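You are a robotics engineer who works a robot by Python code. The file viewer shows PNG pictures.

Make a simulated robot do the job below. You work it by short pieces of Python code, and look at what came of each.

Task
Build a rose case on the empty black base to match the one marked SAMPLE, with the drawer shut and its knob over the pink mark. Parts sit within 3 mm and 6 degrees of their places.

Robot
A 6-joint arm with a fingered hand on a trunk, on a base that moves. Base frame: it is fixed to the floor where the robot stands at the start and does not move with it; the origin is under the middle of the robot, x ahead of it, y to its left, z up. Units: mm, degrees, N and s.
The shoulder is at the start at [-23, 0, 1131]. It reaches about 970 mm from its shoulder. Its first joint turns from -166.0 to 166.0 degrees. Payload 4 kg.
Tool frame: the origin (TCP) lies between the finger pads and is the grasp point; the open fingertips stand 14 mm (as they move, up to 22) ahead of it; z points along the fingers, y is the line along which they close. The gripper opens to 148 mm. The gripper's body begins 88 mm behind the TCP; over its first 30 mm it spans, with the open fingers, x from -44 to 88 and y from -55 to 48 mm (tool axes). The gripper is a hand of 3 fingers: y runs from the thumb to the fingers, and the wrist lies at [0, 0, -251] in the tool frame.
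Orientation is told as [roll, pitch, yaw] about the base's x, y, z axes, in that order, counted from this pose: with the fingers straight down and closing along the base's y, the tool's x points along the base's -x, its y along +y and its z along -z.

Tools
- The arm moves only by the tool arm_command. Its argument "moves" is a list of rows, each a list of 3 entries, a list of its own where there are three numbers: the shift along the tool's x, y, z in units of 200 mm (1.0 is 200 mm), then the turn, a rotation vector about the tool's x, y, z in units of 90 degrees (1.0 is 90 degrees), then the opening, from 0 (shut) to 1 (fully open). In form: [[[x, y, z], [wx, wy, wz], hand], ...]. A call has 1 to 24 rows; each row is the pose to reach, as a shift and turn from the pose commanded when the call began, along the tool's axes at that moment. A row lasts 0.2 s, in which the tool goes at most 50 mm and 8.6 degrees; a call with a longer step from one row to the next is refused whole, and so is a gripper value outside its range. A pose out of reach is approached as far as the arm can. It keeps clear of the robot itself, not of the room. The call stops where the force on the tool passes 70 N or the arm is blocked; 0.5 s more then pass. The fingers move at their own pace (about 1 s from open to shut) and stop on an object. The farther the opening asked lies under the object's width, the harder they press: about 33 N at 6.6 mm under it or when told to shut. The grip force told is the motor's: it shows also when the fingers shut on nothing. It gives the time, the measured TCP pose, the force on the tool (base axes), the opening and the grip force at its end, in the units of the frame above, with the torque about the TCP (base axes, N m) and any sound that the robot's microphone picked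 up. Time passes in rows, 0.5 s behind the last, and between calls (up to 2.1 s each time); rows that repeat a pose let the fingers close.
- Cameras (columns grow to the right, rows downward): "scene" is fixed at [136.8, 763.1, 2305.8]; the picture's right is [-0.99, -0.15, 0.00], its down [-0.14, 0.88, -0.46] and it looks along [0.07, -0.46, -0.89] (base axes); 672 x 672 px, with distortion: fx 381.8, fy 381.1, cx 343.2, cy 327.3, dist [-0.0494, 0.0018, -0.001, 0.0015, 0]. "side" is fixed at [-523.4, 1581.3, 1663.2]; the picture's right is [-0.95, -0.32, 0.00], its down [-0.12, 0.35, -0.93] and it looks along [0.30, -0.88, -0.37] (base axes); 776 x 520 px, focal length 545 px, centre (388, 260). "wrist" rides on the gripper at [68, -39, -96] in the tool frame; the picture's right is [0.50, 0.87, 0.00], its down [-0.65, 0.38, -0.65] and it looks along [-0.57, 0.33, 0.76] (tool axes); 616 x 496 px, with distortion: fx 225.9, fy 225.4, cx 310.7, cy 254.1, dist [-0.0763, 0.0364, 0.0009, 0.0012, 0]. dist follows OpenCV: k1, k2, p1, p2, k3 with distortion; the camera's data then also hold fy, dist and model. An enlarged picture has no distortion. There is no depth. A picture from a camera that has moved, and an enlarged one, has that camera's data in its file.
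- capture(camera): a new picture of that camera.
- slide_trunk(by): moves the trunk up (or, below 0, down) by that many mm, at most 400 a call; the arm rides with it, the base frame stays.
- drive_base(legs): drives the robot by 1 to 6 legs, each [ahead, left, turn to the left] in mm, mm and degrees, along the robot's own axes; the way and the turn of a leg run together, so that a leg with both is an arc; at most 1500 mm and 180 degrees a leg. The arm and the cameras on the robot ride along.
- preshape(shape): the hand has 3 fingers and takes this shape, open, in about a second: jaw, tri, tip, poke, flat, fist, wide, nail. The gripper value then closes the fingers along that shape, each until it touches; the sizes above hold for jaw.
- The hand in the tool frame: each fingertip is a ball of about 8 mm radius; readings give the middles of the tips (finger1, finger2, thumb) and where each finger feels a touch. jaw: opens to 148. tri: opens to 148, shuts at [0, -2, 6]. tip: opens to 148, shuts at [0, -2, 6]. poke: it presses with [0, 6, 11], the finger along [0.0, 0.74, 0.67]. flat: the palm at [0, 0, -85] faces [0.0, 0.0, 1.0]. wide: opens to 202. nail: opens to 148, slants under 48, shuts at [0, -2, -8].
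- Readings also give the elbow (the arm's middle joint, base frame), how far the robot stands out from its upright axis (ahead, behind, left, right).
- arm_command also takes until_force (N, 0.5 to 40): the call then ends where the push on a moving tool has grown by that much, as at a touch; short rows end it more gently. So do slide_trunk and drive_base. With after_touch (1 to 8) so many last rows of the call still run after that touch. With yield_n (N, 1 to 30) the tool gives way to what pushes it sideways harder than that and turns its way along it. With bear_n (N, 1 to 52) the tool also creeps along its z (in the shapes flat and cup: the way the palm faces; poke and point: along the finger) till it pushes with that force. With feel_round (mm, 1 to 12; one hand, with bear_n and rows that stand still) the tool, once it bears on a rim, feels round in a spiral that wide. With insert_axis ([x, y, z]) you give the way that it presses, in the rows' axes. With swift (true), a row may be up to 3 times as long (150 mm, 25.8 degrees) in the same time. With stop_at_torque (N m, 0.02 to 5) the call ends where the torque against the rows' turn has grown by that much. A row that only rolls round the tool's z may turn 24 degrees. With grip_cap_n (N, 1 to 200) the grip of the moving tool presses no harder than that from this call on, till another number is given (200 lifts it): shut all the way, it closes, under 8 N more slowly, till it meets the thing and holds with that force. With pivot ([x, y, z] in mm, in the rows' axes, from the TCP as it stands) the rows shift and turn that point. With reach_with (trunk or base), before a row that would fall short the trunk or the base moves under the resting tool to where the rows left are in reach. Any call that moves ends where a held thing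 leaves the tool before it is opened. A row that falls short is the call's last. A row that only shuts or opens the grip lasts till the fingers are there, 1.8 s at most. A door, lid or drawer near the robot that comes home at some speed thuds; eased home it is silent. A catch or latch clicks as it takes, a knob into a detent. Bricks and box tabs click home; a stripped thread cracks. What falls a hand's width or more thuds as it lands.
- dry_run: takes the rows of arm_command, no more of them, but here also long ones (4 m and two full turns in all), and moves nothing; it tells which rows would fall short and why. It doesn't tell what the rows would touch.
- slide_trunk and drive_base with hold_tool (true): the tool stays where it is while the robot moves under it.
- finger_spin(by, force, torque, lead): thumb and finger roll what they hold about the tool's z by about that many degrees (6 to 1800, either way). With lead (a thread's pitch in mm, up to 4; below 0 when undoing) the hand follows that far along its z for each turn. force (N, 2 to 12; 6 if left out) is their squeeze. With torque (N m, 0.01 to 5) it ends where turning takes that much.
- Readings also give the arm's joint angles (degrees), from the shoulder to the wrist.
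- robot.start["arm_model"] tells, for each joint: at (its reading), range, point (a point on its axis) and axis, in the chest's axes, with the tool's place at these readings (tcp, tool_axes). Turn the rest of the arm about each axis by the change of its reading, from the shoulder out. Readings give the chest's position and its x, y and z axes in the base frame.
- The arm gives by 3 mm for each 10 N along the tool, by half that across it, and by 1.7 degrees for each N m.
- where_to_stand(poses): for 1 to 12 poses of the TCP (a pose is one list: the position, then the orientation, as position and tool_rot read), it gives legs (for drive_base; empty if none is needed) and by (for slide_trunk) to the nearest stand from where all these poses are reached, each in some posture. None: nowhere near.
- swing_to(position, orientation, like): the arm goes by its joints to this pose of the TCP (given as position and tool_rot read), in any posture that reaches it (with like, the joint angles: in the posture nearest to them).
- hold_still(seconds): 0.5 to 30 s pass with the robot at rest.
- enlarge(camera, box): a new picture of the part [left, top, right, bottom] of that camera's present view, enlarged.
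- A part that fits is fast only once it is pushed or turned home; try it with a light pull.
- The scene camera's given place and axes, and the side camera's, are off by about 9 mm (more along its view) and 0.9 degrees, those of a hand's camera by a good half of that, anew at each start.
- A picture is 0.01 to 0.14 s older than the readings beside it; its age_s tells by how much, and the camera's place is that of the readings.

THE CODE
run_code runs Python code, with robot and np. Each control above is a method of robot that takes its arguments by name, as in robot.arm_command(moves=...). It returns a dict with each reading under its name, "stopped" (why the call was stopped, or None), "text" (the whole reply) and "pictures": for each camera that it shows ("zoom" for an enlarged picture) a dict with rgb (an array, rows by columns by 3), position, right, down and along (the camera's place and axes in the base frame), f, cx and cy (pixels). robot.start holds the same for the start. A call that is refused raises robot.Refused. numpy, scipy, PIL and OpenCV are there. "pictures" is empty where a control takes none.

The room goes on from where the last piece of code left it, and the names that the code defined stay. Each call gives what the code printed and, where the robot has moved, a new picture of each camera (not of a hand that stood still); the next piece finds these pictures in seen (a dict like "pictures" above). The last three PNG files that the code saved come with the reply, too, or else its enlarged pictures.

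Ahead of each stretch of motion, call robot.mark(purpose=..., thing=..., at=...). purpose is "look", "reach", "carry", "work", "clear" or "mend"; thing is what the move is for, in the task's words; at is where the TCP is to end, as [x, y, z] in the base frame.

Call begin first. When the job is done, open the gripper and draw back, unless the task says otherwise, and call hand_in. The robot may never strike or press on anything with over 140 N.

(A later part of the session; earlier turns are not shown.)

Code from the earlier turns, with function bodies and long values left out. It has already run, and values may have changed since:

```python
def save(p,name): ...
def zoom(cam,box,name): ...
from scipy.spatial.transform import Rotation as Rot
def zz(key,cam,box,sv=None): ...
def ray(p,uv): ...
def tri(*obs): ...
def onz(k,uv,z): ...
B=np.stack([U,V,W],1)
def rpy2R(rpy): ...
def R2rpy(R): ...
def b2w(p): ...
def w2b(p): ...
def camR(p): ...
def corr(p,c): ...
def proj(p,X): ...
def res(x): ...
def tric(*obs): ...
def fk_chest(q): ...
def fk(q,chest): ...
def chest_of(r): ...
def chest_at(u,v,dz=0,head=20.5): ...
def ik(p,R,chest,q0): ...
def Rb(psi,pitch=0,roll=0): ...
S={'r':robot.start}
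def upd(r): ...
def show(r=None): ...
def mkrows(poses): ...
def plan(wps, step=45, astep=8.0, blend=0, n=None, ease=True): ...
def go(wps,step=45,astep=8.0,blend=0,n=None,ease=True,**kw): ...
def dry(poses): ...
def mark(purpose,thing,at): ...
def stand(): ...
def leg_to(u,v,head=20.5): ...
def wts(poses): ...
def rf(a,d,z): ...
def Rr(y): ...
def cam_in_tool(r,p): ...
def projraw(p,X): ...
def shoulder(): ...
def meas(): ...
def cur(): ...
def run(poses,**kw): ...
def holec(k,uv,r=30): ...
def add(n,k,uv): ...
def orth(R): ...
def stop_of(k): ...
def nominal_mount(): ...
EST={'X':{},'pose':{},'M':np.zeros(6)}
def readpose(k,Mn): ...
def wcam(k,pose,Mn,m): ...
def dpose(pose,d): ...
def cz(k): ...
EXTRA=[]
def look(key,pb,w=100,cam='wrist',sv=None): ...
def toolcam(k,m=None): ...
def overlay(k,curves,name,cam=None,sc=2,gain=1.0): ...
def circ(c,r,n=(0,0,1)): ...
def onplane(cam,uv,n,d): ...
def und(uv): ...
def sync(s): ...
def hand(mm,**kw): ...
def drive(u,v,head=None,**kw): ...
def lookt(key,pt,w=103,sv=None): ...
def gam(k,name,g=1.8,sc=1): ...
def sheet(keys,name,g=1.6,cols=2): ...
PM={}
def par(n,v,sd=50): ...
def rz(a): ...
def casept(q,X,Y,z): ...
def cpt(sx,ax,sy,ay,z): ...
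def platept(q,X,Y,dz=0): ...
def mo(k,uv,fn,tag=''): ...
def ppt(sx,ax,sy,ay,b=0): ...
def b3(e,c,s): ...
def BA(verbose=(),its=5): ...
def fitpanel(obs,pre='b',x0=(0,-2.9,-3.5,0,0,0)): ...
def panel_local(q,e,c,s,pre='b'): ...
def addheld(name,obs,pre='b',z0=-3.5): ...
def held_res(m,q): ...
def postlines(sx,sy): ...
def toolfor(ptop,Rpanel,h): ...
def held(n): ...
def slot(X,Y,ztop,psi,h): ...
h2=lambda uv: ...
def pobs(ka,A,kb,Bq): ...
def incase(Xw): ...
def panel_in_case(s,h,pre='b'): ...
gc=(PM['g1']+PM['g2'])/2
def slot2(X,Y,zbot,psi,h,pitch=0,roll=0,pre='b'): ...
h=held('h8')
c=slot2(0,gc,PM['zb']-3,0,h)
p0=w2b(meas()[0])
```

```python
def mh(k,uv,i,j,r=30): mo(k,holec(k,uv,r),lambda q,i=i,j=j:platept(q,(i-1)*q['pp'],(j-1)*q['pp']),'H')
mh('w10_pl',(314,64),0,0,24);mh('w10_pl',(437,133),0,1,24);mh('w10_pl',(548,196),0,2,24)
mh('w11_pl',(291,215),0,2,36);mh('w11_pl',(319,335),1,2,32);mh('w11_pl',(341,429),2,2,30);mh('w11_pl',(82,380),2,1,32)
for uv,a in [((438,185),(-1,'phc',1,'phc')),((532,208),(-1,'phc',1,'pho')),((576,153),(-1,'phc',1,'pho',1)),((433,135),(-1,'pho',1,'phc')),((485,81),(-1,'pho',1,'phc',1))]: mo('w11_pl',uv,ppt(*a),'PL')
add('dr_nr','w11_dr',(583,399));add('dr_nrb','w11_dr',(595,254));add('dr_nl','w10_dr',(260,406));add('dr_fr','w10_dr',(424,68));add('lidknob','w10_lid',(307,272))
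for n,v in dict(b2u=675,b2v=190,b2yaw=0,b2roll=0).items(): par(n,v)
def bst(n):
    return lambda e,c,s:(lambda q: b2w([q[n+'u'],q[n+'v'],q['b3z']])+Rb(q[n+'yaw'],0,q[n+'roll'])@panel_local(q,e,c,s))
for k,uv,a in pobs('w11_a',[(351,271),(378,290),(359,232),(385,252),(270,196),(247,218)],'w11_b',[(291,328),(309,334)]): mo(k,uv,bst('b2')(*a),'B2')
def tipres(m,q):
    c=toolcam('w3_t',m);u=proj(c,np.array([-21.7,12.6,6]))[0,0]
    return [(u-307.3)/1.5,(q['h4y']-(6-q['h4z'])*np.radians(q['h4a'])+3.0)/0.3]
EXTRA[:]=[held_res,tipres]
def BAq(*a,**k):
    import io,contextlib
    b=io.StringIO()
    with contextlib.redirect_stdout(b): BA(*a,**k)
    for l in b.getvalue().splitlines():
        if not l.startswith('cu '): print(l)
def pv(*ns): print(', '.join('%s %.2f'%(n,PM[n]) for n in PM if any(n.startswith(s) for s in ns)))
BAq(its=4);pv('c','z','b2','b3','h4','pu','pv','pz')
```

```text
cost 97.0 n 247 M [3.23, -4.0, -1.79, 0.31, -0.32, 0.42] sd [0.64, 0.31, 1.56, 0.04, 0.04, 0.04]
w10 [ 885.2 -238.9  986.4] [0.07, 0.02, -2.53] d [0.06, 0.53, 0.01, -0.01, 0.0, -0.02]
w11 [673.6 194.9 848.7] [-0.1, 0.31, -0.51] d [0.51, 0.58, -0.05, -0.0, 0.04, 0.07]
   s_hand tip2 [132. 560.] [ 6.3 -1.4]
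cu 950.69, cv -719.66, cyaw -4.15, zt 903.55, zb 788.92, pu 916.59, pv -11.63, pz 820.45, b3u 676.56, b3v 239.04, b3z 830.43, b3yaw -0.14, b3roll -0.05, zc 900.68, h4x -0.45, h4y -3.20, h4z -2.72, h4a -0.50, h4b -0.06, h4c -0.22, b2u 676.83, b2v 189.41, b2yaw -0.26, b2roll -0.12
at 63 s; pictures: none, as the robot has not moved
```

```python
sync('w11')
g=[676.8,192.4,819.5]
go([([676.8,192.4,840],Rb(-0.26)),(g,Rb(-0.26),22)],step=12,blend=4)
r=hand(0);print(r['fingertips'])
mark('carry','black panel',[944,-802,822])
go([([g[0],g[1],845],None,0)],step=12)
go([([g[0],g[1],900],None),([790,20,990],Rb(-2)),([890,-260,1000],Rb(-4))],blend=70)
r=drive(272,-775)
look('w12_fr',[858,-800,895],103);look('w12_br',[1030,-811,895],103);look('w12_fl',[872,-627,895],103);look('w12_bl',[1042,-640,895],103)
lookt('w12_pa',[80,-3,10]);lookt('w12_pb',[-80,-3,10])
sheet(['w12_fr','w12_br','w12_fl','w12_bl'],'z1.png',1.6);sheet(['w12_pa','w12_pb'],'z2.png',1.8)
```

```text
t 64.3 stop None | bench [678.1 192.8 822.3] rpy [-0.1, -0.3, 0.1] | F [0.6 0.3 0.7] T [0.01, 0.01, 0.02] | grip 21.9 0.0 | q [79.3, 60.2, 0.0, 70.9, 9.2, 47.9, -43.8]
    {"joints allow a turn about the tool's z of": [210.0, -120.0], 'stops so far': 1}
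   meas-cmd [1.3 0.4 2.8] [-0.1, -0.3, 0.36]
t 65.4 stop None | bench [678.1 192.8 822.2] rpy [-0.1, -0.4, 0.1] | F [ 0.   0.4 -0.5] T [0.0, 0.03, -0.01] | grip 2.1 28.9 | q [79.3, 60.2, 0.0, 70.9, 9.3, 47.9, -43.8]
    {'mean force': [-0.07, -0.08, 0.1], 'touch': [[4.6, -1.0, 6.5], [-5.8, 0.9, 5.8], [-0.1, -4.3, 5.8]], "joints allow a turn about the tool's z of": [210.0, -120.0], 'stops so far': 1}
   meas-cmd [1.3 0.4 2.7] [-0.1, -0.4, 0.36]
[[5.7, 5.1, 7.6], [-8.9, 5.5, 6.4], [-0.1, -11.6, 5.9]]
t 66.7 stop None | bench [677.2 192.5 845.3] rpy [-0.1, -0.4, 0.1] | F [ 0.1 -0.9  0.7] T [-0.0, 0.02, 0.02] | grip 1.4 33.3 | q [79.6, 57.7, 0.0, 71.4, 9.0, 49.8, -43.7]
    {'touch': [None, None, [-0.5, -2.7, 5.1]], "joints allow a turn about the tool's z of": [210.0, -120.0], 'stops so far': 1}
   meas-cmd [0.4 0.1 0.3] [-0.1, -0.4, 0.36]
t 69.8 stop None | bench [ 893.8 -260.1 1002.5] rpy [0.0, -0.2, -3.6] | F [ 0.3  0.5 -0.8] T [-0.03, -0.01, 0.02] | grip 1.3 33.0 | q [128.7, 47.3, 0.0, 74.8, 6.4, 62.3, -86.6]
    {'touch': [None, None, [-0.3, -3.0, 4.0]], "joints allow a turn about the tool's z of": [260.0, -80.0], 'stops so far': 1}
   meas-cmd [ 3.8 -0.1  2.5] [-0.01, -0.2, 0.4]
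t 73.6 stop None | bench [ 890.5 -743.8 1002.9] rpy [-0.1, -0.2, -2.9] | F [-0.9 -0.4  0. ] T [-0.01, -0.01, 0.0] | grip 1.3 33.0 | q [128.6, 47.3, 0.0, 74.9, 6.3, 62.3, -86.5]
    {'touch': [None, None, [-0.7, -2.7, 4.4]], 'stops so far': 1}
   stand (array([ 272.6, -776. ]), 152.8) shoulder [ 286.3 -792.7 1132.1]
z1.png ['w12_fr', 'w12_br', 'w12_fl', 'w12_bl'] tile 616 500
z2.png ['w12_pa', 'w12_pb'] tile 616 500
at 74 s; pictures: scene, wrist, side, z1.png, z2.png
```

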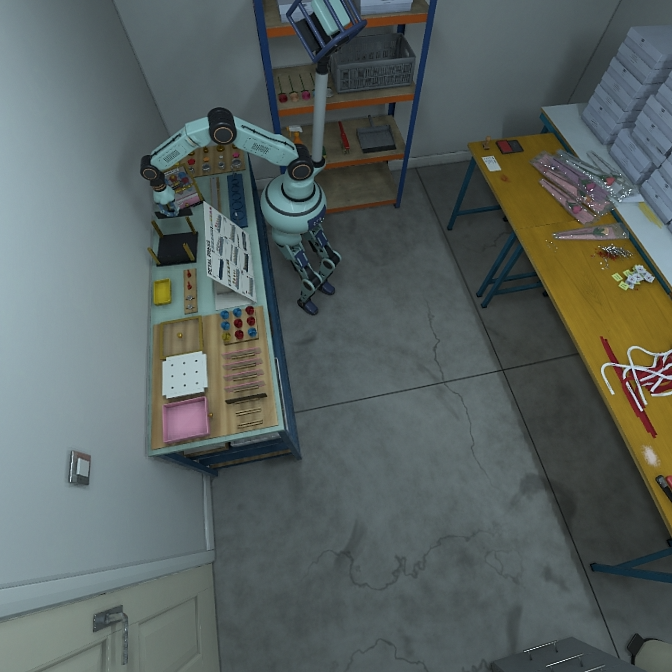

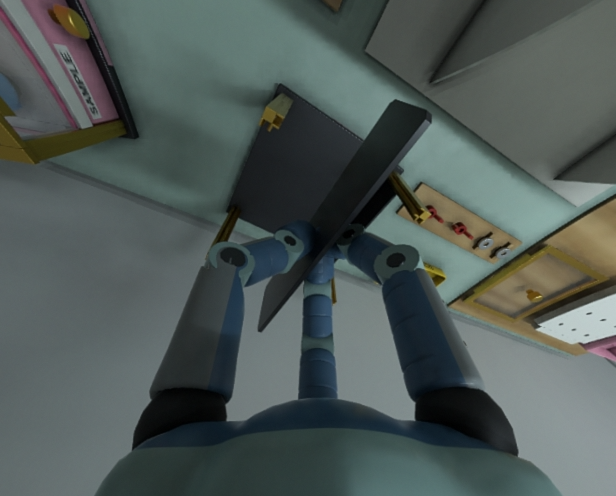

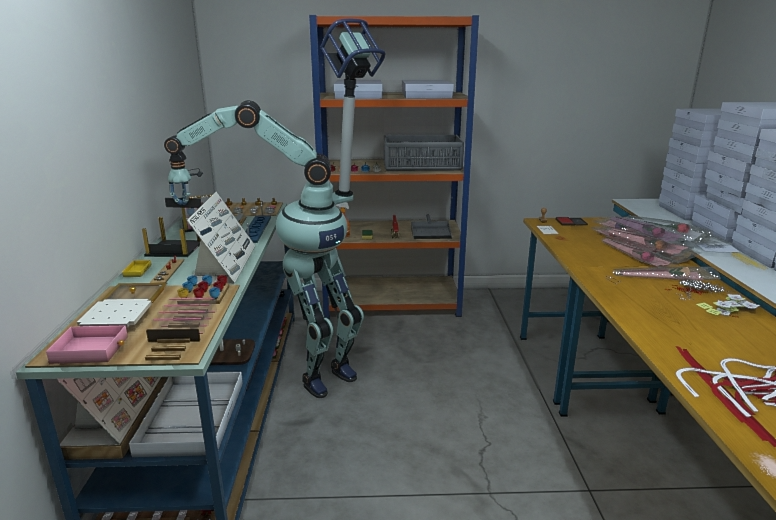

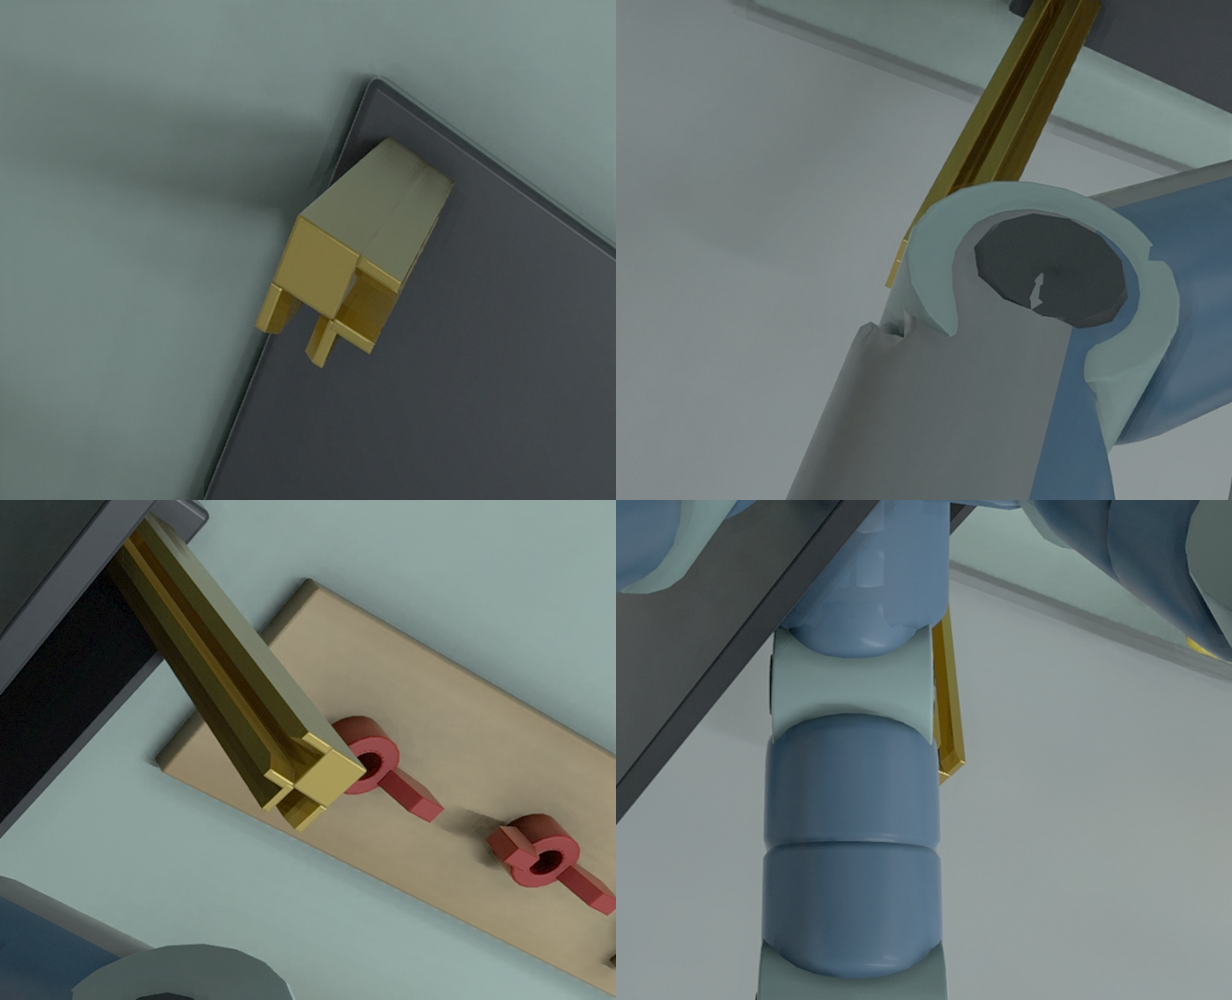

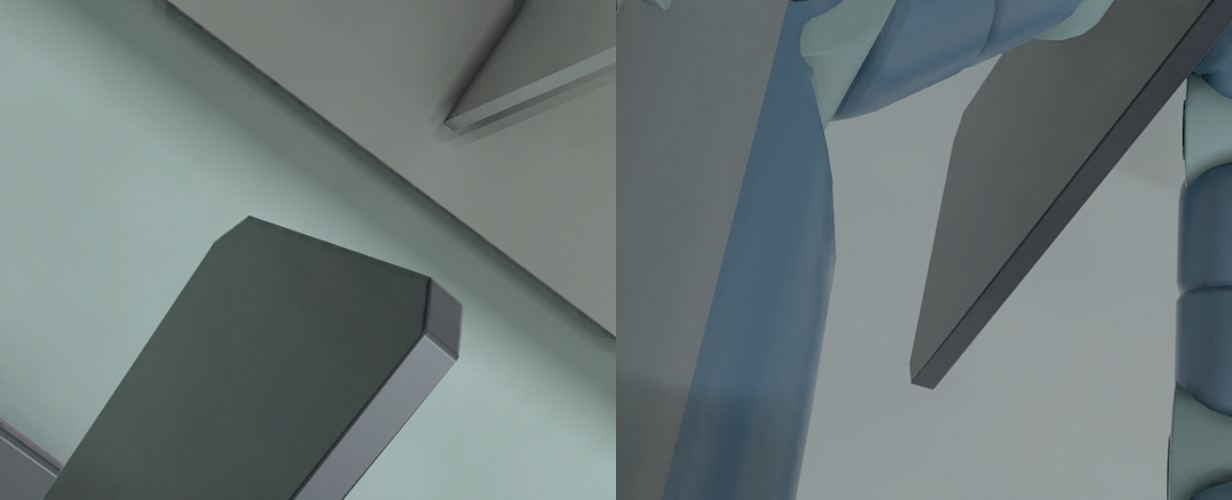

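```python
def mpost(k,sx,sy,L,two=False,off=(0,0)):
    for e in L:
        uv=np.array(e[-1],float)-off;mo(k,h2(uv) if two else uv,cpt(sx,e[0],sy,e[1],e[2] if len(e)==4 else 'zt'),'P')
mpost('w12_fr',-1,-1,[('ao','ao',(298,215)),('ao','ac',(360,254)),('ao','af',(402,282)),('ac','ac',(333,320)),('af','ao',(255,327)),('af','ai',(322,367)),('ai','af',(372,354)),('ao','ao','zb',(387,138)),('ao','af','zb',(454,183))])
mpost('w12_fl',-1,1,[('ao','ao',(366,270)),('ao','af',(308,232)),('af','ao',(299,331)),('af','ai',(262,308)),('ai','af',(264,273))])
mpost('w12_br',1,-1,[('ao','ao',(269,285))])
addheld('h12',pobs('w12_pa',[(424,333),(458,358),(429,277),(463,304),(249,215),(213,243)],'w12_pb',[(295,383),(317,389),(294,365),(337,146),(348,113)]),z0=-9)
BAq(its=4);pv('c','z','h12','a','g')
sync('w12');h=held('h12');gc=(PM['g1']+PM['g2'])/2
a=slot2(0,-gc-1,PM['zt']+35,0,h);b=slot2(0,-gc-1,PM['zt']+6,0,h);print(a[0],R2rpy(B.T@a[1]))
pl=plan([([a[0][0],a[0][1],a[0][2]+8],a[1]),a],step=25,blend=6)
S0=S['cmd'];S['cmd']=(pl[-1][0],pl[-1][1]);pl+=plan([b],step=7);S['cmd']=S0
r=run(pl)
look('w13_fr',[860,-799,900],103);look('w13_br',[1030,-811,895],103);look('w13_fl',[872,-627,895],103);look('w13_bl',[1042,-640,895],103);lookt('w13_pb',[-80,-3,10])
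gam('w13_fr','z1.png',1.6,2);sheet(['w13_pb','w13_br','w13_fl','w13_bl'],'z2.png',1.8)
```

```text
cost 109.7 n 262 M [3.2, -4.02, -1.71, 0.32, -0.31, 0.43] sd [0.63, 0.31, 1.55, 0.04, 0.04, 0.04]
w11 [673.6 194.9 848.7] [-0.1, 0.3, -0.52] d [0.52, 0.58, -0.02, -0.0, 0.03, 0.06]
w12 [ 890.6 -744.3 1002.7] [-0.14, -0.21, -2.8] d [0.43, -0.31, 0.23, -0.02, 0.06, 0.1]
   s_hand tip2 [132. 560.] [ 6.3 -1.4]
cu 950.46, cv -719.46, cyaw -4.16, zt 903.50, zb 789.12, ao 90.84, ac 82.11, af 76.00, ai 81.06, g1 83.92, g2 87.94, zc 900.65, ab 98.00, h12x 0.07, h12y -0.70, h12z -10.92, h12a 0.28, h12b -0.38, h12c 0.53
[ 944.2 -805.4  972. ] [ 0.3  0.4 -3.6]
t 76.3 stop None | bench [ 945.1 -803.8  942.4] rpy [0.4, 0.4, -4.0] | F [ 0.  -0.8  0.2] T [0.02, -0.02, -0.01] | grip 1.3 32.6 | q [133.9, 61.2, 0.0, 59.4, 6.4, 65.0, -90.6]
    {'touch': [None, None, [1.1, -2.9, 5.2]], "joints allow a turn about the tool's z of": [260.0, -80.0], 'stops so far': 1}
   meas-cmd [ 0.9  1.6 -0.6] [0.12, 0.01, -0.36]
z2.png ['w13_pb', 'w13_br', 'w13_fl', 'w13_bl'] tile 616 500
at 76 s; pictures: scene, wrist, side, z1.png, z2.png
```

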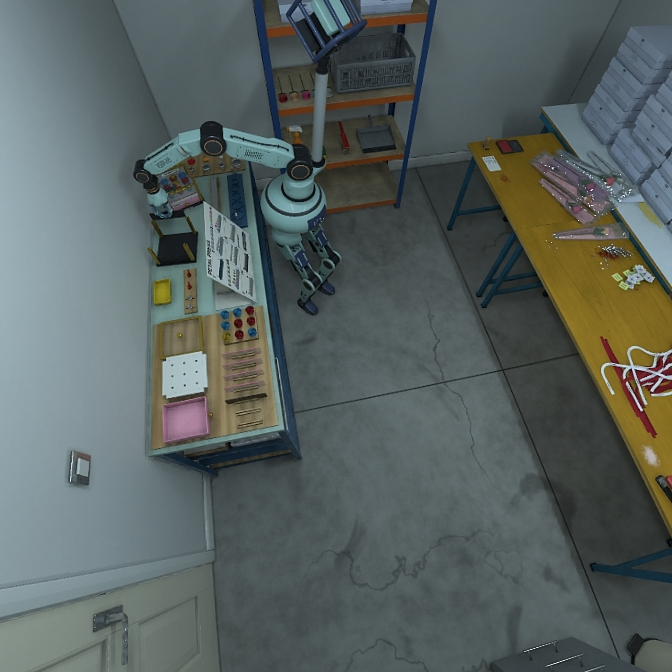

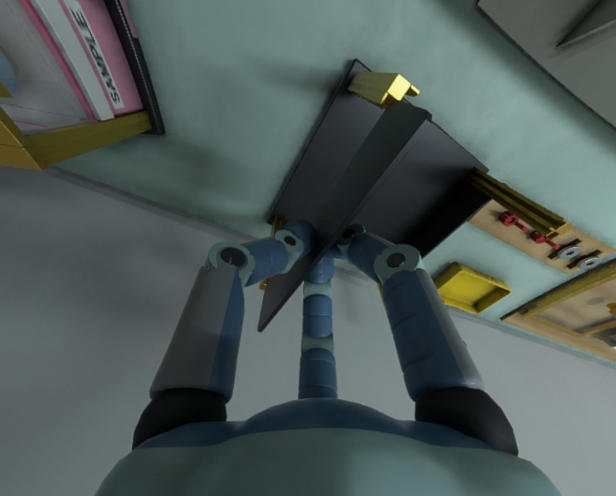

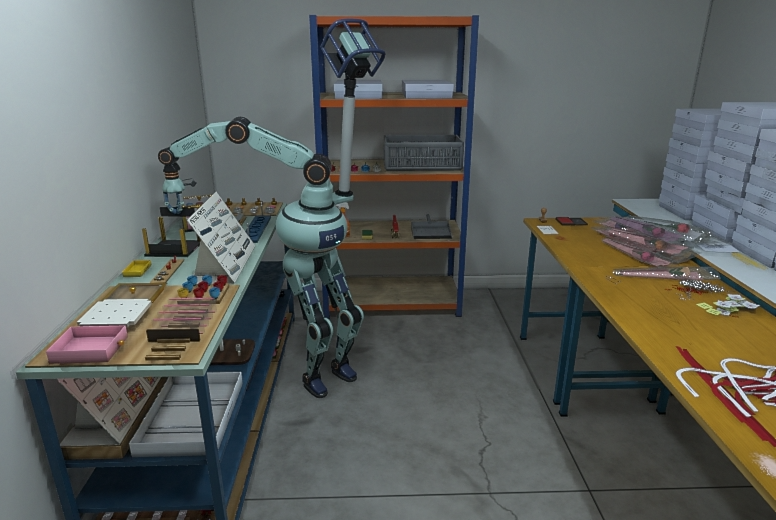

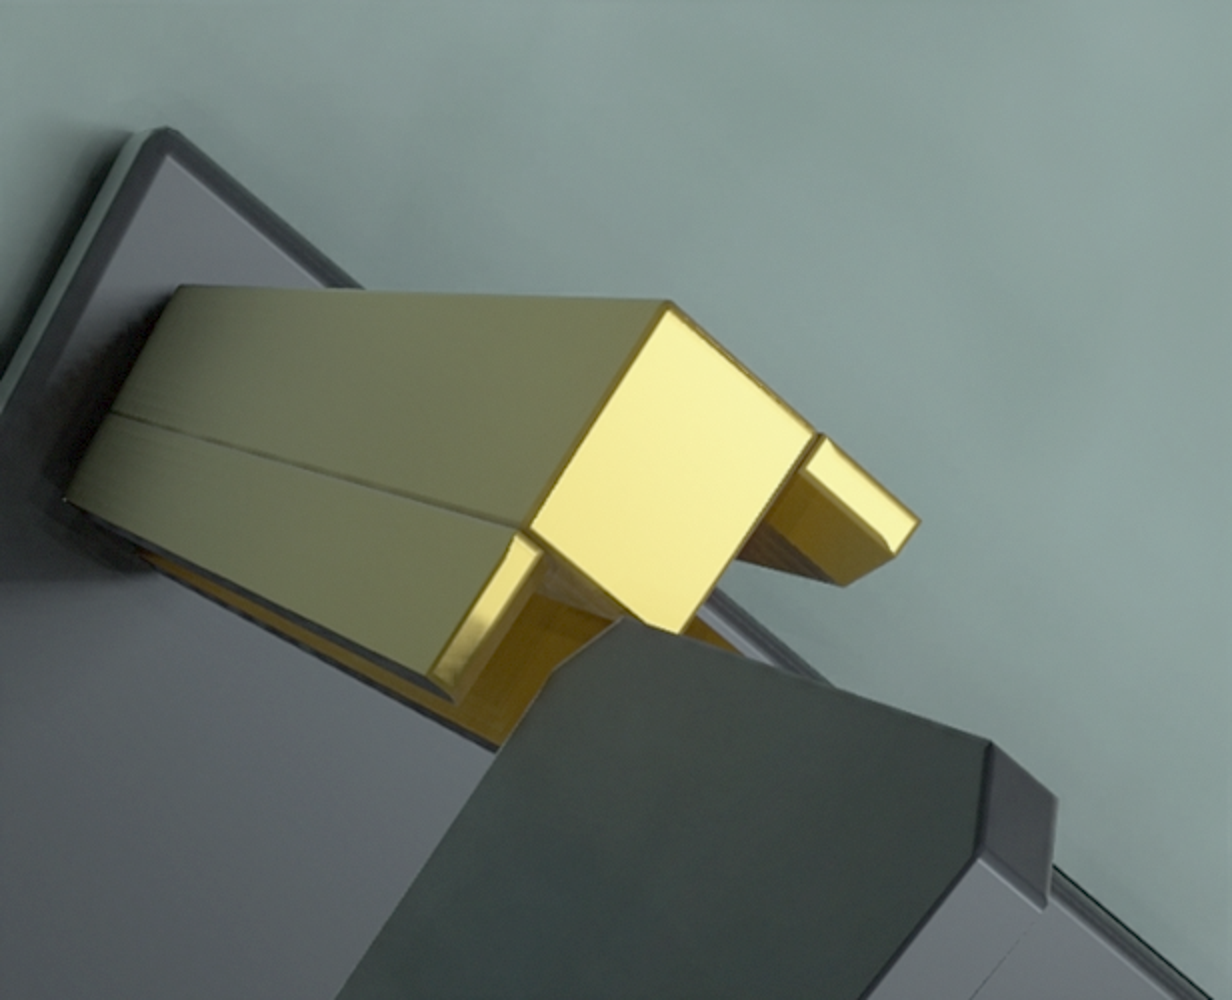

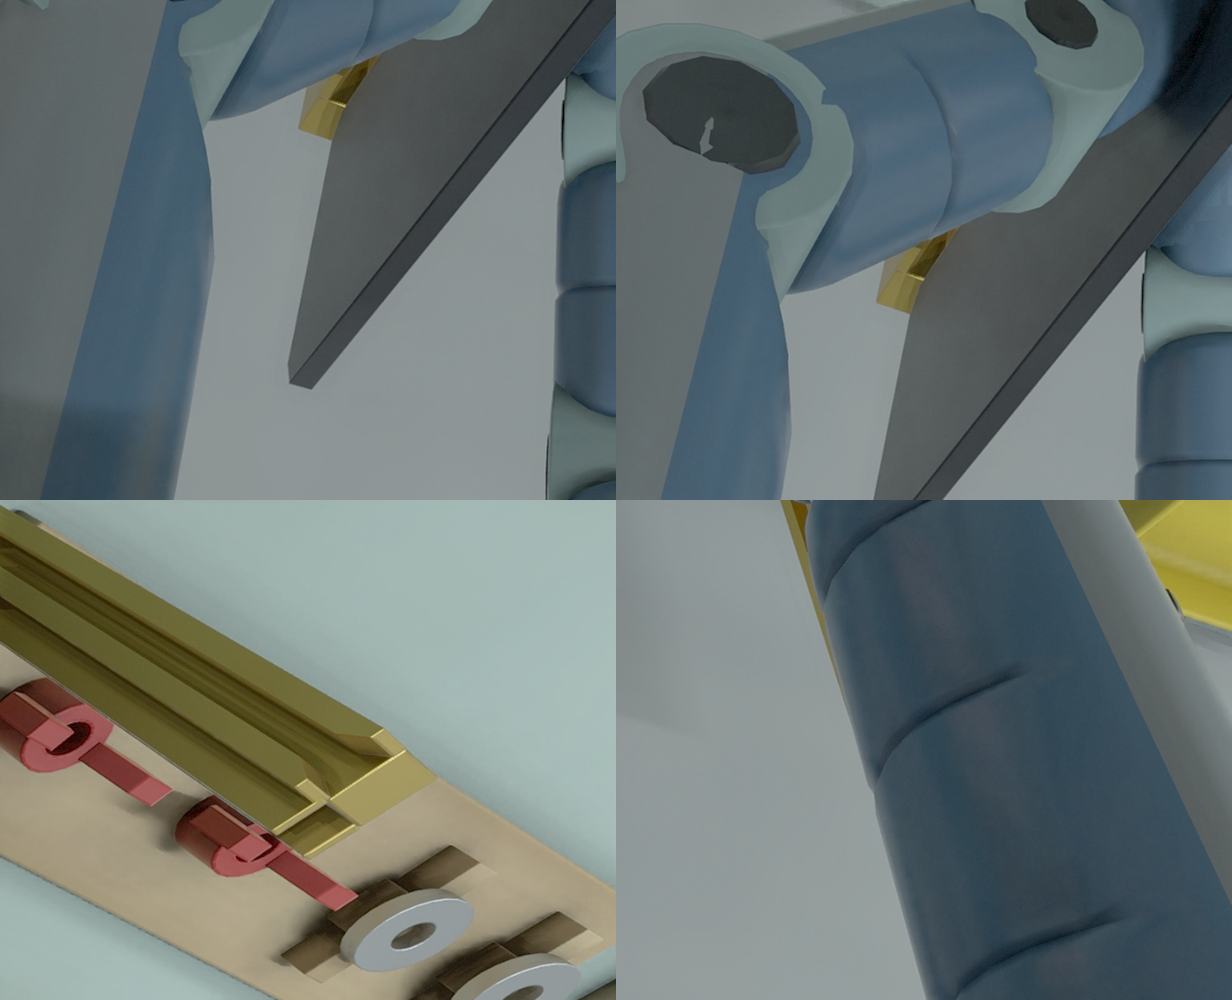

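```python
mpost('w13_fr',-1,-1,[('ao','ao',(667,299)),('ao','ac',(821,432)),('ao','af',(922,521)),('ac','ao',(525,527)),('af','ao',(427,674)),('ao','ao','zb',(179,285)),('af','ao','zb',(65,499)),('g2','af','zc',(845,587))],two=True)
mpost('w13_fl',-1,1,[('ao','ao',(439,276)),('ao','af',(383,228)),('af','ao',(306,360)),('ai','af',(294,287))])
mpost('w13_pb',1,-1,[('ao','ao',(298,129))])
addheld('h13',pobs('w13_fr',[h2(x) for x in[(978,855),(1046,909),(990,741),(1058,797),(624,617),(553,672)]],'w13_pb',[(289,383),(311,389),(288,365),(331,146),(342,113)]),z0=-10)
BAq(['w13_pb'],its=4);pv('c','z','h13');panel_in_case('w13',held('h13'))
```

```text
cost 124.8 n 275 M [3.1, -4.08, -1.69, 0.33, -0.27, 0.42] sd [0.63, 0.31, 1.55, 0.03, 0.03, 0.04]
w12 [ 890.8 -744.2 1002.6] [-0.14, -0.21, -2.83] d [0.53, -0.14, 0.09, -0.02, 0.05, 0.07]
w13 [ 944.2 -805.   942.3] [0.48, 0.46, -3.74] d [-0.54, -0.55, 0.32, 0.02, 0.1, 0.23]
   s_hand tip2 [132. 560.] [ 6.5 -1.3]
   w13_pb P [298. 129.] [0.2 0. ]
cu 950.58, cv -719.35, cyaw -4.17, zt 903.43, zb 789.11, zc 900.59, h13x -0.06, h13y -0.67, h13z -10.85, h13a 0.25, h13b -0.34, h13c 0.52
 end 1 [[-81.0, -86.5, 949.1], [-81.1, -86.3, 913.0], [-78.5, -86.3, 908.8]]
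 end -1 [[81.1, -86.7, 948.8], [81.0, -86.6, 912.6], [78.4, -86.5, 908.5]]
at 76 s; pictures: none, as the robot has not moved
```

```python
def descend(s,h,X,Y,psi,zend,pre='b',roll=0,uf=4,z1=1.5):
    # keeps the present turn of the hand; shifts so that the panel's lower edge is centred
    sync(s);p,R=EST['pose'][s];h=np.array(h);Rp=Rot.from_rotvec(np.radians(h[3:])).as_matrix()
    pb=p+R@(h[:3]+Rp@[0,0,PM[pre+'H']]);d=w2b(casept(PM,X,Y,0)-pb);zb_=pb[2];t=w2b(p)+[d[0],d[1],0];print('shift',d[:2])
    pl=plan([(t+[0,0,PM['zt']+z1-zb_],R)],n=2,ease=False);S0=S['cmd'];S['cmd']=pl[-1][:2]
    pl+=plan([(t+[0,0,zend-zb_],R)],n=21,ease=False);S['cmd']=S0
    print('seat expected at TCP z',t[2]+zend+3-zb_)
    return run(pl,until_force=uf)
gc=(PM['g1']+PM['g2'])/2
r=descend('w13',held('h13'),0,-gc,0,PM['zb']-3)
```

```text
shift [0.1 0.5]
seat expected at TCP z 822.69873866894
t 82.2 stop stopped in row 23: the force on the tool changed by as much as was asked; the commanded pose now lies on the row's line, as far along as the tool got | bench [ 945.  -804.4  822.5] rpy [0.4, 0.4, -4.0] | F [-0.2  0.5  0.3] T [-0.02, -0.02, 0.0] | grip 1.3 32.9 | q [132.9, 71.5, 0.0, 59.4, 7.2, 54.7, -91.2]
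    {'touch': [None, None, [-1.0, -3.1, 5.0]], "joints allow a turn about the tool's z of": [260.0, -80.0], 'stops so far': 1, 'stopped in row 23': "the force on the tool changed by as much as was asked; the commanded pose now lies on the row's line, as far along as the tool got"}
at 82 s; pictures: scene, wrist, side
```

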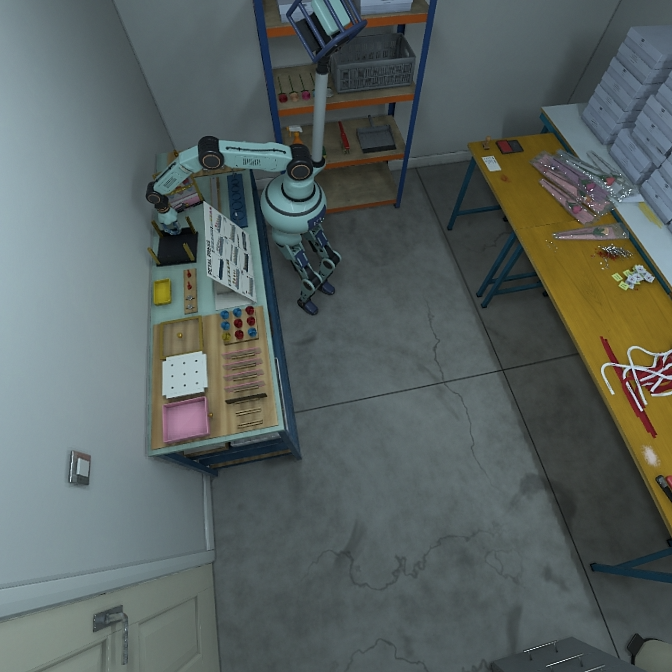

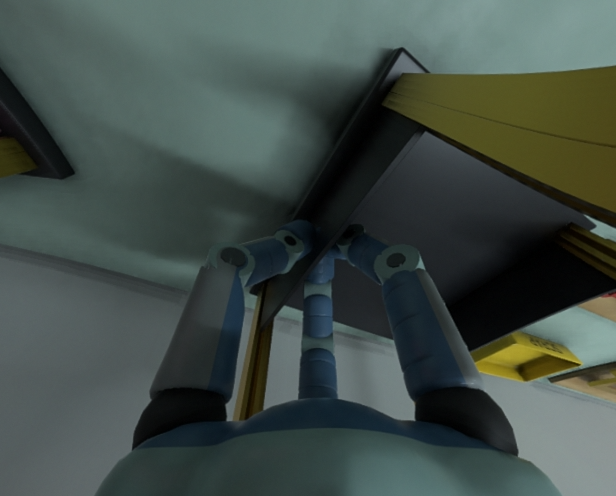

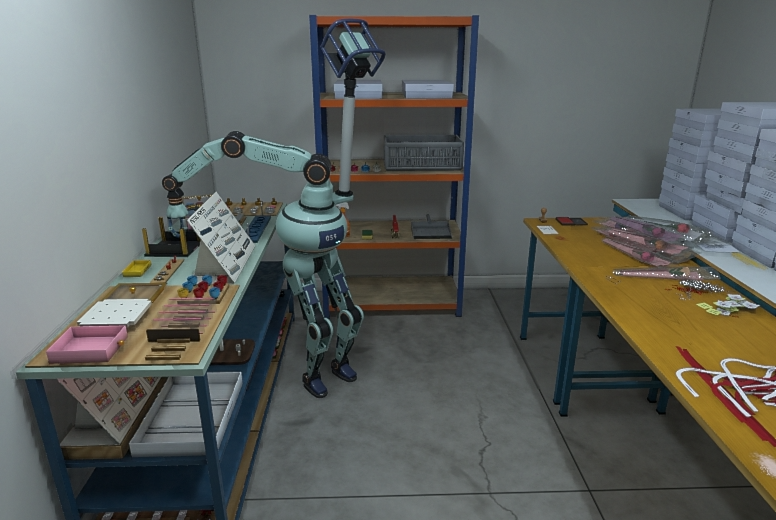

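```python
look('w14_wall',[1080,-900,785],103);look('w14_l',[960,-634,820],200)
p0=w2b(meas()[0]);S['cmd']=None
mark('clear','black panel',[880,-760,985])
hand(22)
go([([p0[0],p0[1],870],None),([p0[0]-5,p0[1],950],Rb(-3)),([880,-730,985],Rb(-2),22)],blend=30)
mark('reach','black panel',[677,142,821])
r=drive(272,-300)
look('w15_wall',[1080,-400,785],103);look('w15_ro',[700,-190,820],200)
gam('w14_wall','z1.png',1.3,1);gam('w15_wall','z2.png',1.3,1);gam('w14_l','z3.png',2.2,1)
```

```text
t 83.3 stop None | bench [ 945.1 -804.4  822.3] rpy [0.4, 0.4, -4.0] | F [ 0.1  0.1 -0.2] T [-0.03, -0.02, -0.01] | grip 23.2 0.1 | q [132.9, 71.5, 0.0, 59.4, 7.2, 54.7, -91.2]
    {'mean force': [-0.3, 0.31, 0.44], "joints allow a turn about the tool's z of": [260.0, -80.0], 'stops so far': 1}
   meas-cmd [ 0.1 -0.  -0.2] [0.0, 0.0, 0.0]
t 85.1 stop None | bench [ 878.3 -731.2  986.4] rpy [-0.2, -0.1, -1.8] | F [0.  0.1 0. ] T [-0.04, 0.03, -0.01] | grip 23.2 0.1 | q [127.1, 46.7, 0.0, 78.7, 6.4, 59.2, -86.6]
    {"joints allow a turn about the tool's z of": [260.0, -80.0], 'stops so far': 1}
   meas-cmd [-1.7 -1.2  1.4] [-0.2, -0.09, 0.2]
t 88.5 stop None | bench [ 883.5 -266.4  985.6] rpy [-0.1, 0.1, -2.2] | F [-0.8 -0.1  1.5] T [0.05, 0.01, -0.04] | grip 23.2 0.0 | q [127.2, 46.8, 0.0, 78.4, 6.5, 59.5, -86.7]
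    {'stops so far': 1}
   stand (array([ 275.1, -307.9]), 152.3) shoulder [ 289.5 -322.9 1130.3]
at 89 s; pictures: scene, wrist, side, z1.png, z2.png, z3.png
```

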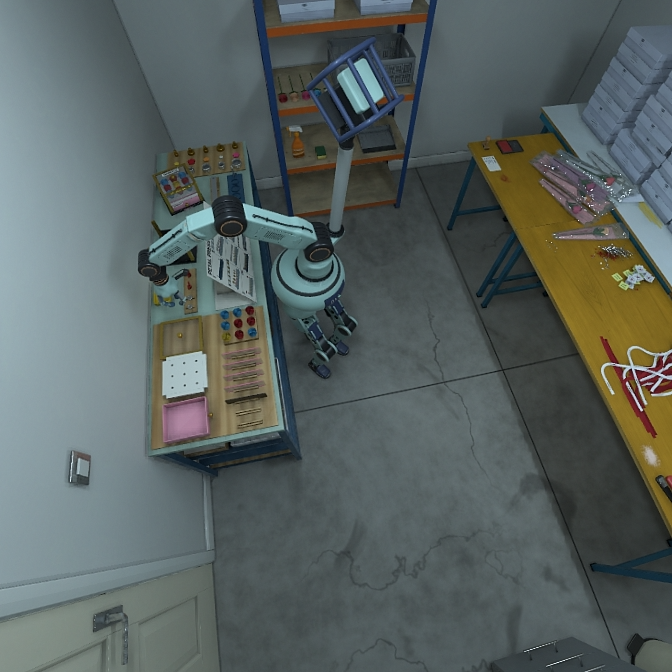

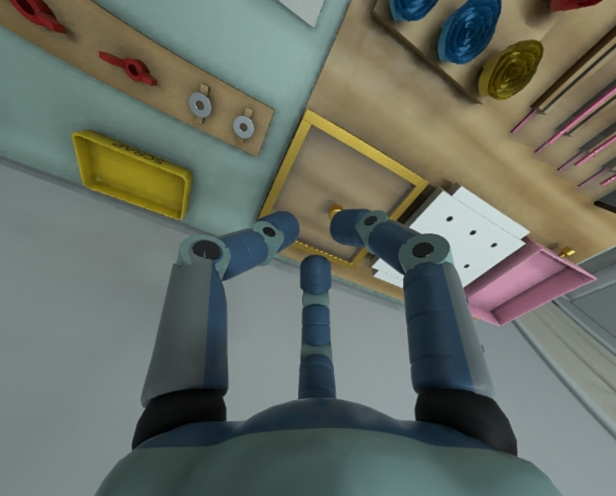

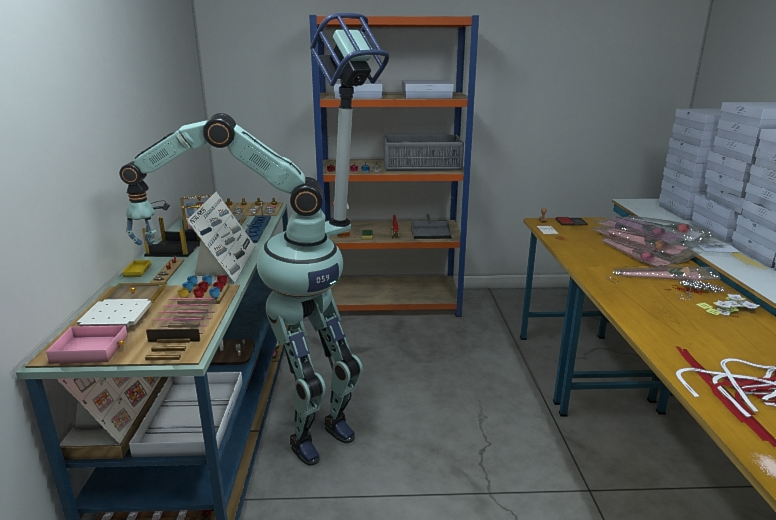

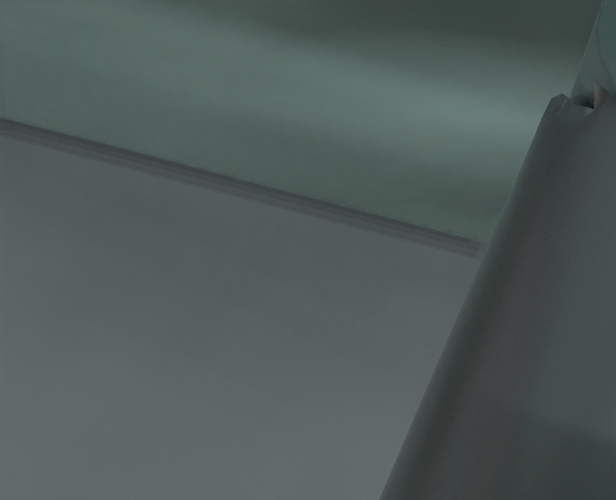

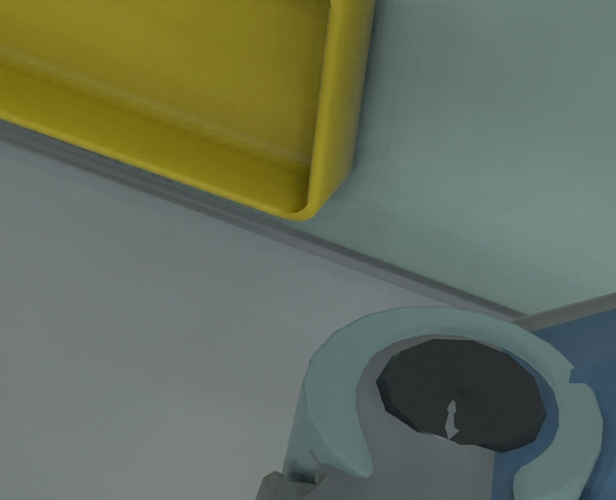

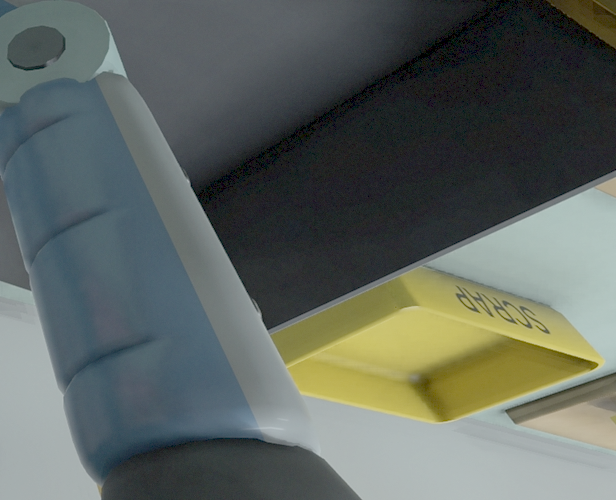

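```python
x,e=tric(('s_wall',(322,509)),('w3_t',(416,211)));print('skirting top at door',w2b(x),e)
for uv in [(348,150),(354,320),(361,500)]: print('foot',w2b(onz(cz('s_wall'),uv,0)))
for uv in [(306,125),(312,320),(319,500)]: print('top',w2b(onz(cz('s_wall'),uv,x[2])))
def vline(obs):
    A=[];b=[]
    for k,uv in obs:
        o,d=ray(cz(k),uv);n=np.array([-d[1],d[0]]);n/=np.linalg.norm(n);A.append(n);b.append(n@o[:2])
    s=np.linalg.lstsq(np.array(A),np.array(b),rcond=None)[0];return w2b([*s,0]),np.array(A)@s-b
zz('s_cor','scene',[90,0,210,150],'z1.png');zz('d_cor','side',[150,0,260,200],'z2.png')
print(vline([('s_arm10',(205,0)),('s_arm10',(250,110)),('d_arm10',(345,5)),('d_arm10',(381,285))]))
print('table back edge',w2b(onz(cz('w14_wall'),(0,119),779)),w2b(onz(cz('w14_wall'),(480,241),779)),w2b(onz(cz('w15_wall'),(520,314),779)))
```

```text
skirting top at door [1089.9  649.8   99.7] [0.4 0.4]
foot [1076.1  294.3    0. ]
foot [1078.3  473.9    0. ]
foot [1079.8  650.     0. ]
top [1091.1  274.2   99.7]
top [1092.5  472.6   99.7]
top [1092.2  641.3   99.7]
(array([ 1081.3, -1935.4,     0. ]), array([ 2.6, -3. , -2. ,  2.4]))
table back edge [1075.  -947.1  779. ] [1074.6 -876.6  779. ] [1078.8 -346.3  779. ]
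at 89 s; pictures: z1.png, z2.png
```

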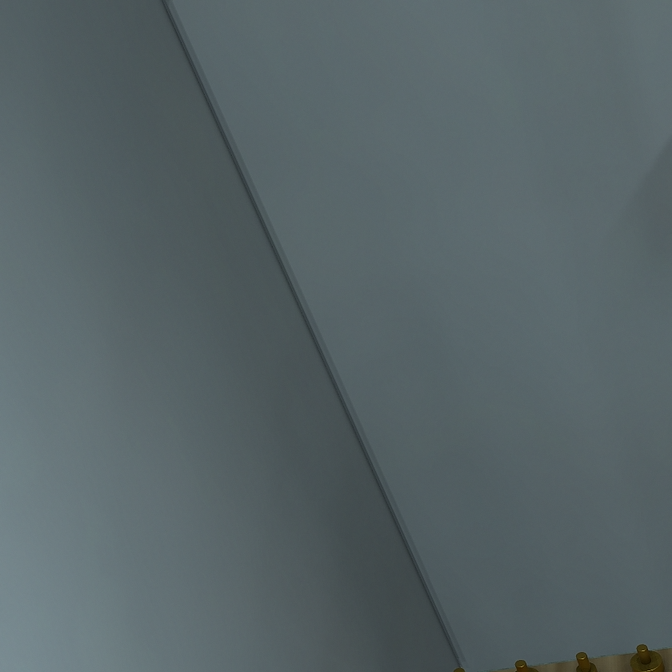

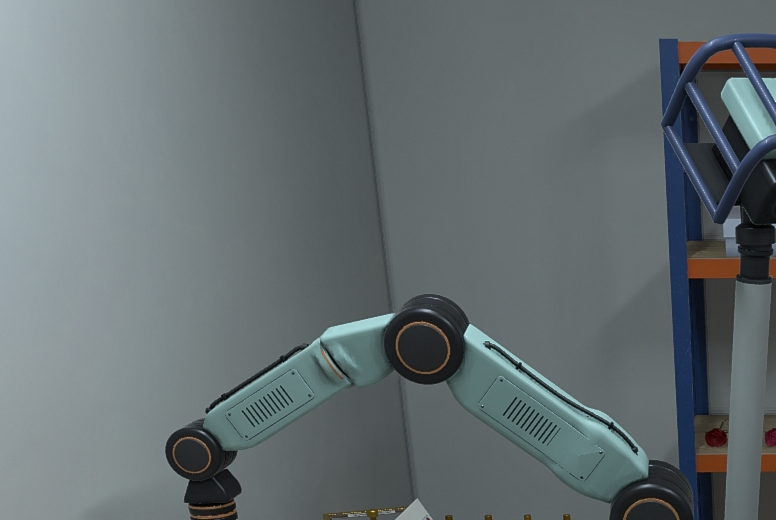

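```python
look('w15_pl',[915,-10,821],125);look('w15_lid',[934,-200,805],230)
g=[677,142.6,822.5]
pl=plan([([830,-100,975],Rb(-1)),([677,142.6,900],Rb(-0.26)),([677,142.6,855],Rb(-0.26),22)],blend=40)
def then(pl,wps,**kw):
    S0,g0=S['cmd'],S['g'];S['cmd']=pl[-1][:2];S['g']=pl[-1][2];o=pl+plan(wps,**kw);S['cmd'],S['g']=S0,g0;return o
pl=then(pl,[(g,None)],step=11)
r=run(pl)
r=hand(0);print(r['fingertips'])
mark('carry','black panel',[1038,-726,823])
pl=plan([([g[0],g[1],845],None,0)],step=12)
pl=then(pl,[([g[0],g[1],900],None),([790,0,995],Rb(-45)),([900,-270,1000],Rb(-94))],blend=70)
r=run(pl)
HD2=20.5+150
print(leg_to(274,-725,HD2))
```

```text
t 92.5 stop None | bench [678.4 143.1 823.4] rpy [-0.1, 0.0, -0.3] | F [0.2 0.3 0.1] T [-0.01, 0.03, 0.03] | grip 23.2 0.0 | q [81.1, 57.1, 0.0, 77.9, 10.3, 44.4, -46.3]
    {"joints allow a turn about the tool's z of": [220.0, -120.0], 'stops so far': 1}
   meas-cmd [1.4 0.5 0.9] [-0.1, 0.0, -0.04]
t 93.8 stop None | bench [678.4 143.  823.4] rpy [-0.1, 0.0, -0.3] | F [-0.1 -0.4  0.4] T [-0.03, 0.02, 0.02] | grip 2.3 33.3 | q [81.1, 57.1, 0.0, 78.0, 10.3, 44.4, -46.3]
    {'mean force': [0.11, -0.08, 0.16], 'touch': [None, [-2.1, 1.1, 5.2], [0.0, -4.1, 6.1]], "joints allow a turn about the tool's z of": [220.0, -120.0], 'stops so far': 1}
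   meas-cmd [1.4 0.4 0.9] [-0.1, 0.0, -0.04]
[[6.2, 3.7, 5.1], [-5.0, 4.0, 5.0], [0.2, -9.6, 5.8]]
t 98.1 stop None | bench [ 901.2 -270.6 1000.2] rpy [0.0, 0.1, -94.0] | F [ 0.1  0.1 -0.5] T [0.02, -0.02, 0.03] | grip 2.3 32.4 | q [128.0, 48.5, 0.0, 72.8, 6.5, 63.2, 4.6]
    {'touch': [None, None, [0.0, -4.4, 4.6]], "joints allow a turn about the tool's z of": [160.0, -170.0], 'stops so far': 1}
   meas-cmd [ 1.2 -0.6  0.2] [0.1, -0.01, -0.0]
[-263.61929475447147, 326.0260655498113, 18.19999999999999]
at 98 s; pictures: scene, wrist, side, 311_zoom.png, 313_zoom.png
```

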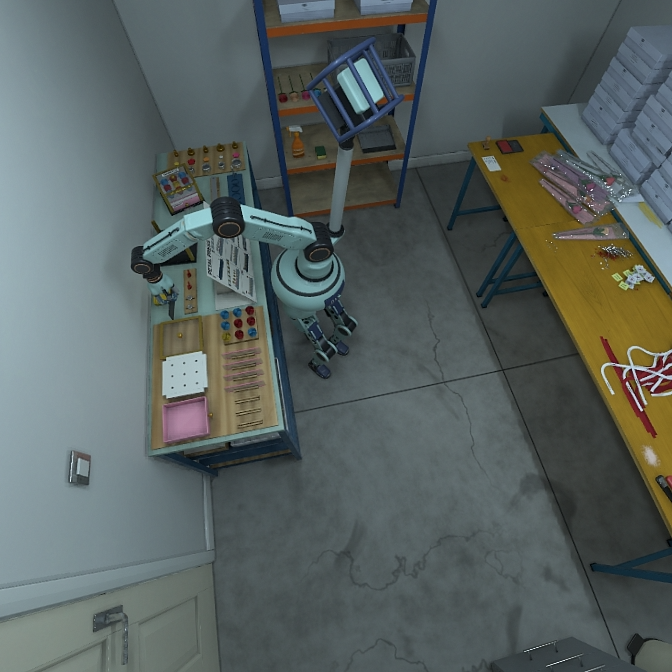

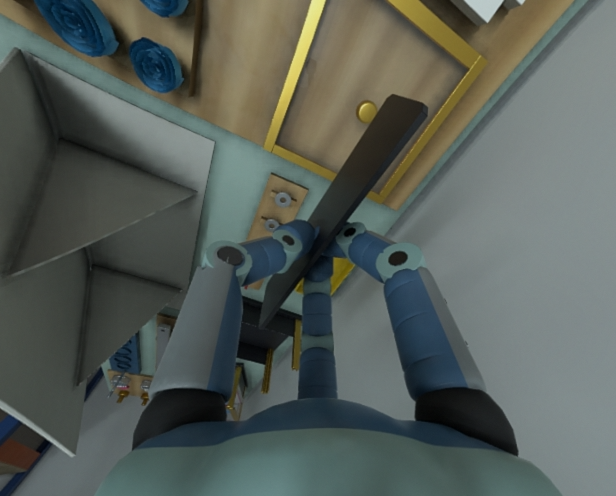

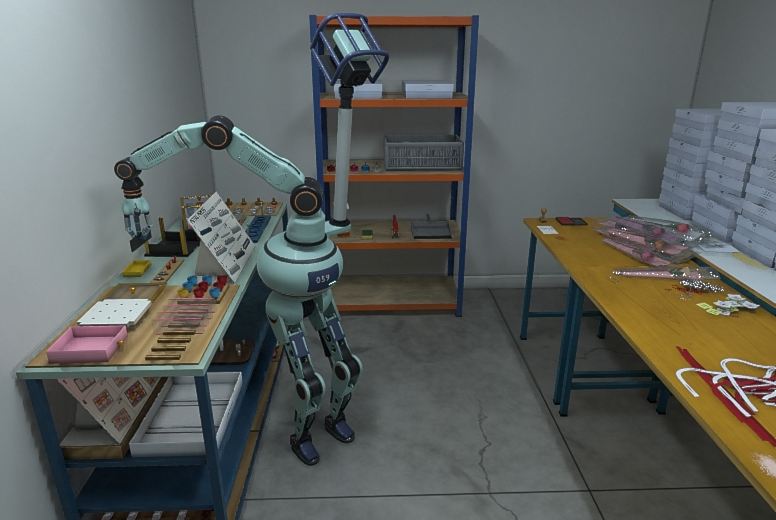

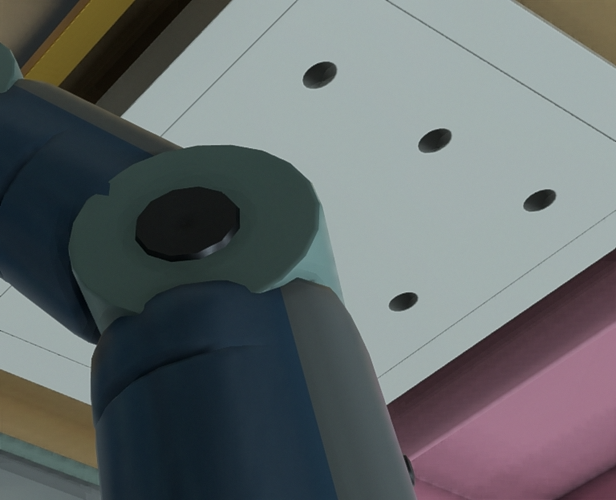

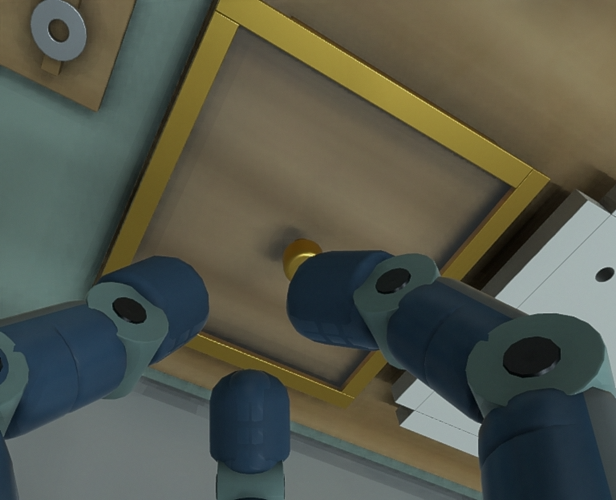

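```python
look('w16_l1',[845,-293,797],103);look('w16_l2',[1027,-112,797],130);look('w16_l3',[1027,-293,797],103);look('w16_knob',[934,-203,815],103);look('w16_ro',[700,-230,820],200)
lookt('w16_pa',[80,-3,10]);lookt('w16_pb',[-80,-3,10])
sheet(['w16_l1','w16_l2','w16_l3','w16_knob'],'z1.png',1.3);sheet(['w16_pa','w16_pb','w16_ro','w10_lid'],'z2.png',1.7)
HD=HD2
r=drive(274,-722)
```

```text
z1.png ['w16_l1', 'w16_l2', 'w16_l3', 'w16_knob'] tile 616 500
z2.png ['w16_pa', 'w16_pb', 'w16_ro', 'w10_lid'] tile 616 500
t 101.6 stop None | bench [ 860.6 -485.3 1001.2] rpy [0.1, 0.0, -75.4] | F [-0.1 -0.4 -0.1] T [-0.02, -0.02, 0.01] | grip 2.3 33.2 | q [127.9, 48.5, 0.0, 72.8, 6.4, 63.2, 4.6]
    {'touch': [None, None, [0.3, -4.4, 5.5]], 'stops so far': 1}
   stand (array([ 278.6, -718.3]), 170.7) shoulder [ 296.6 -728.9 1131.6]
at 102 s; pictures: scene, wrist, side, z1.png, z2.png
```

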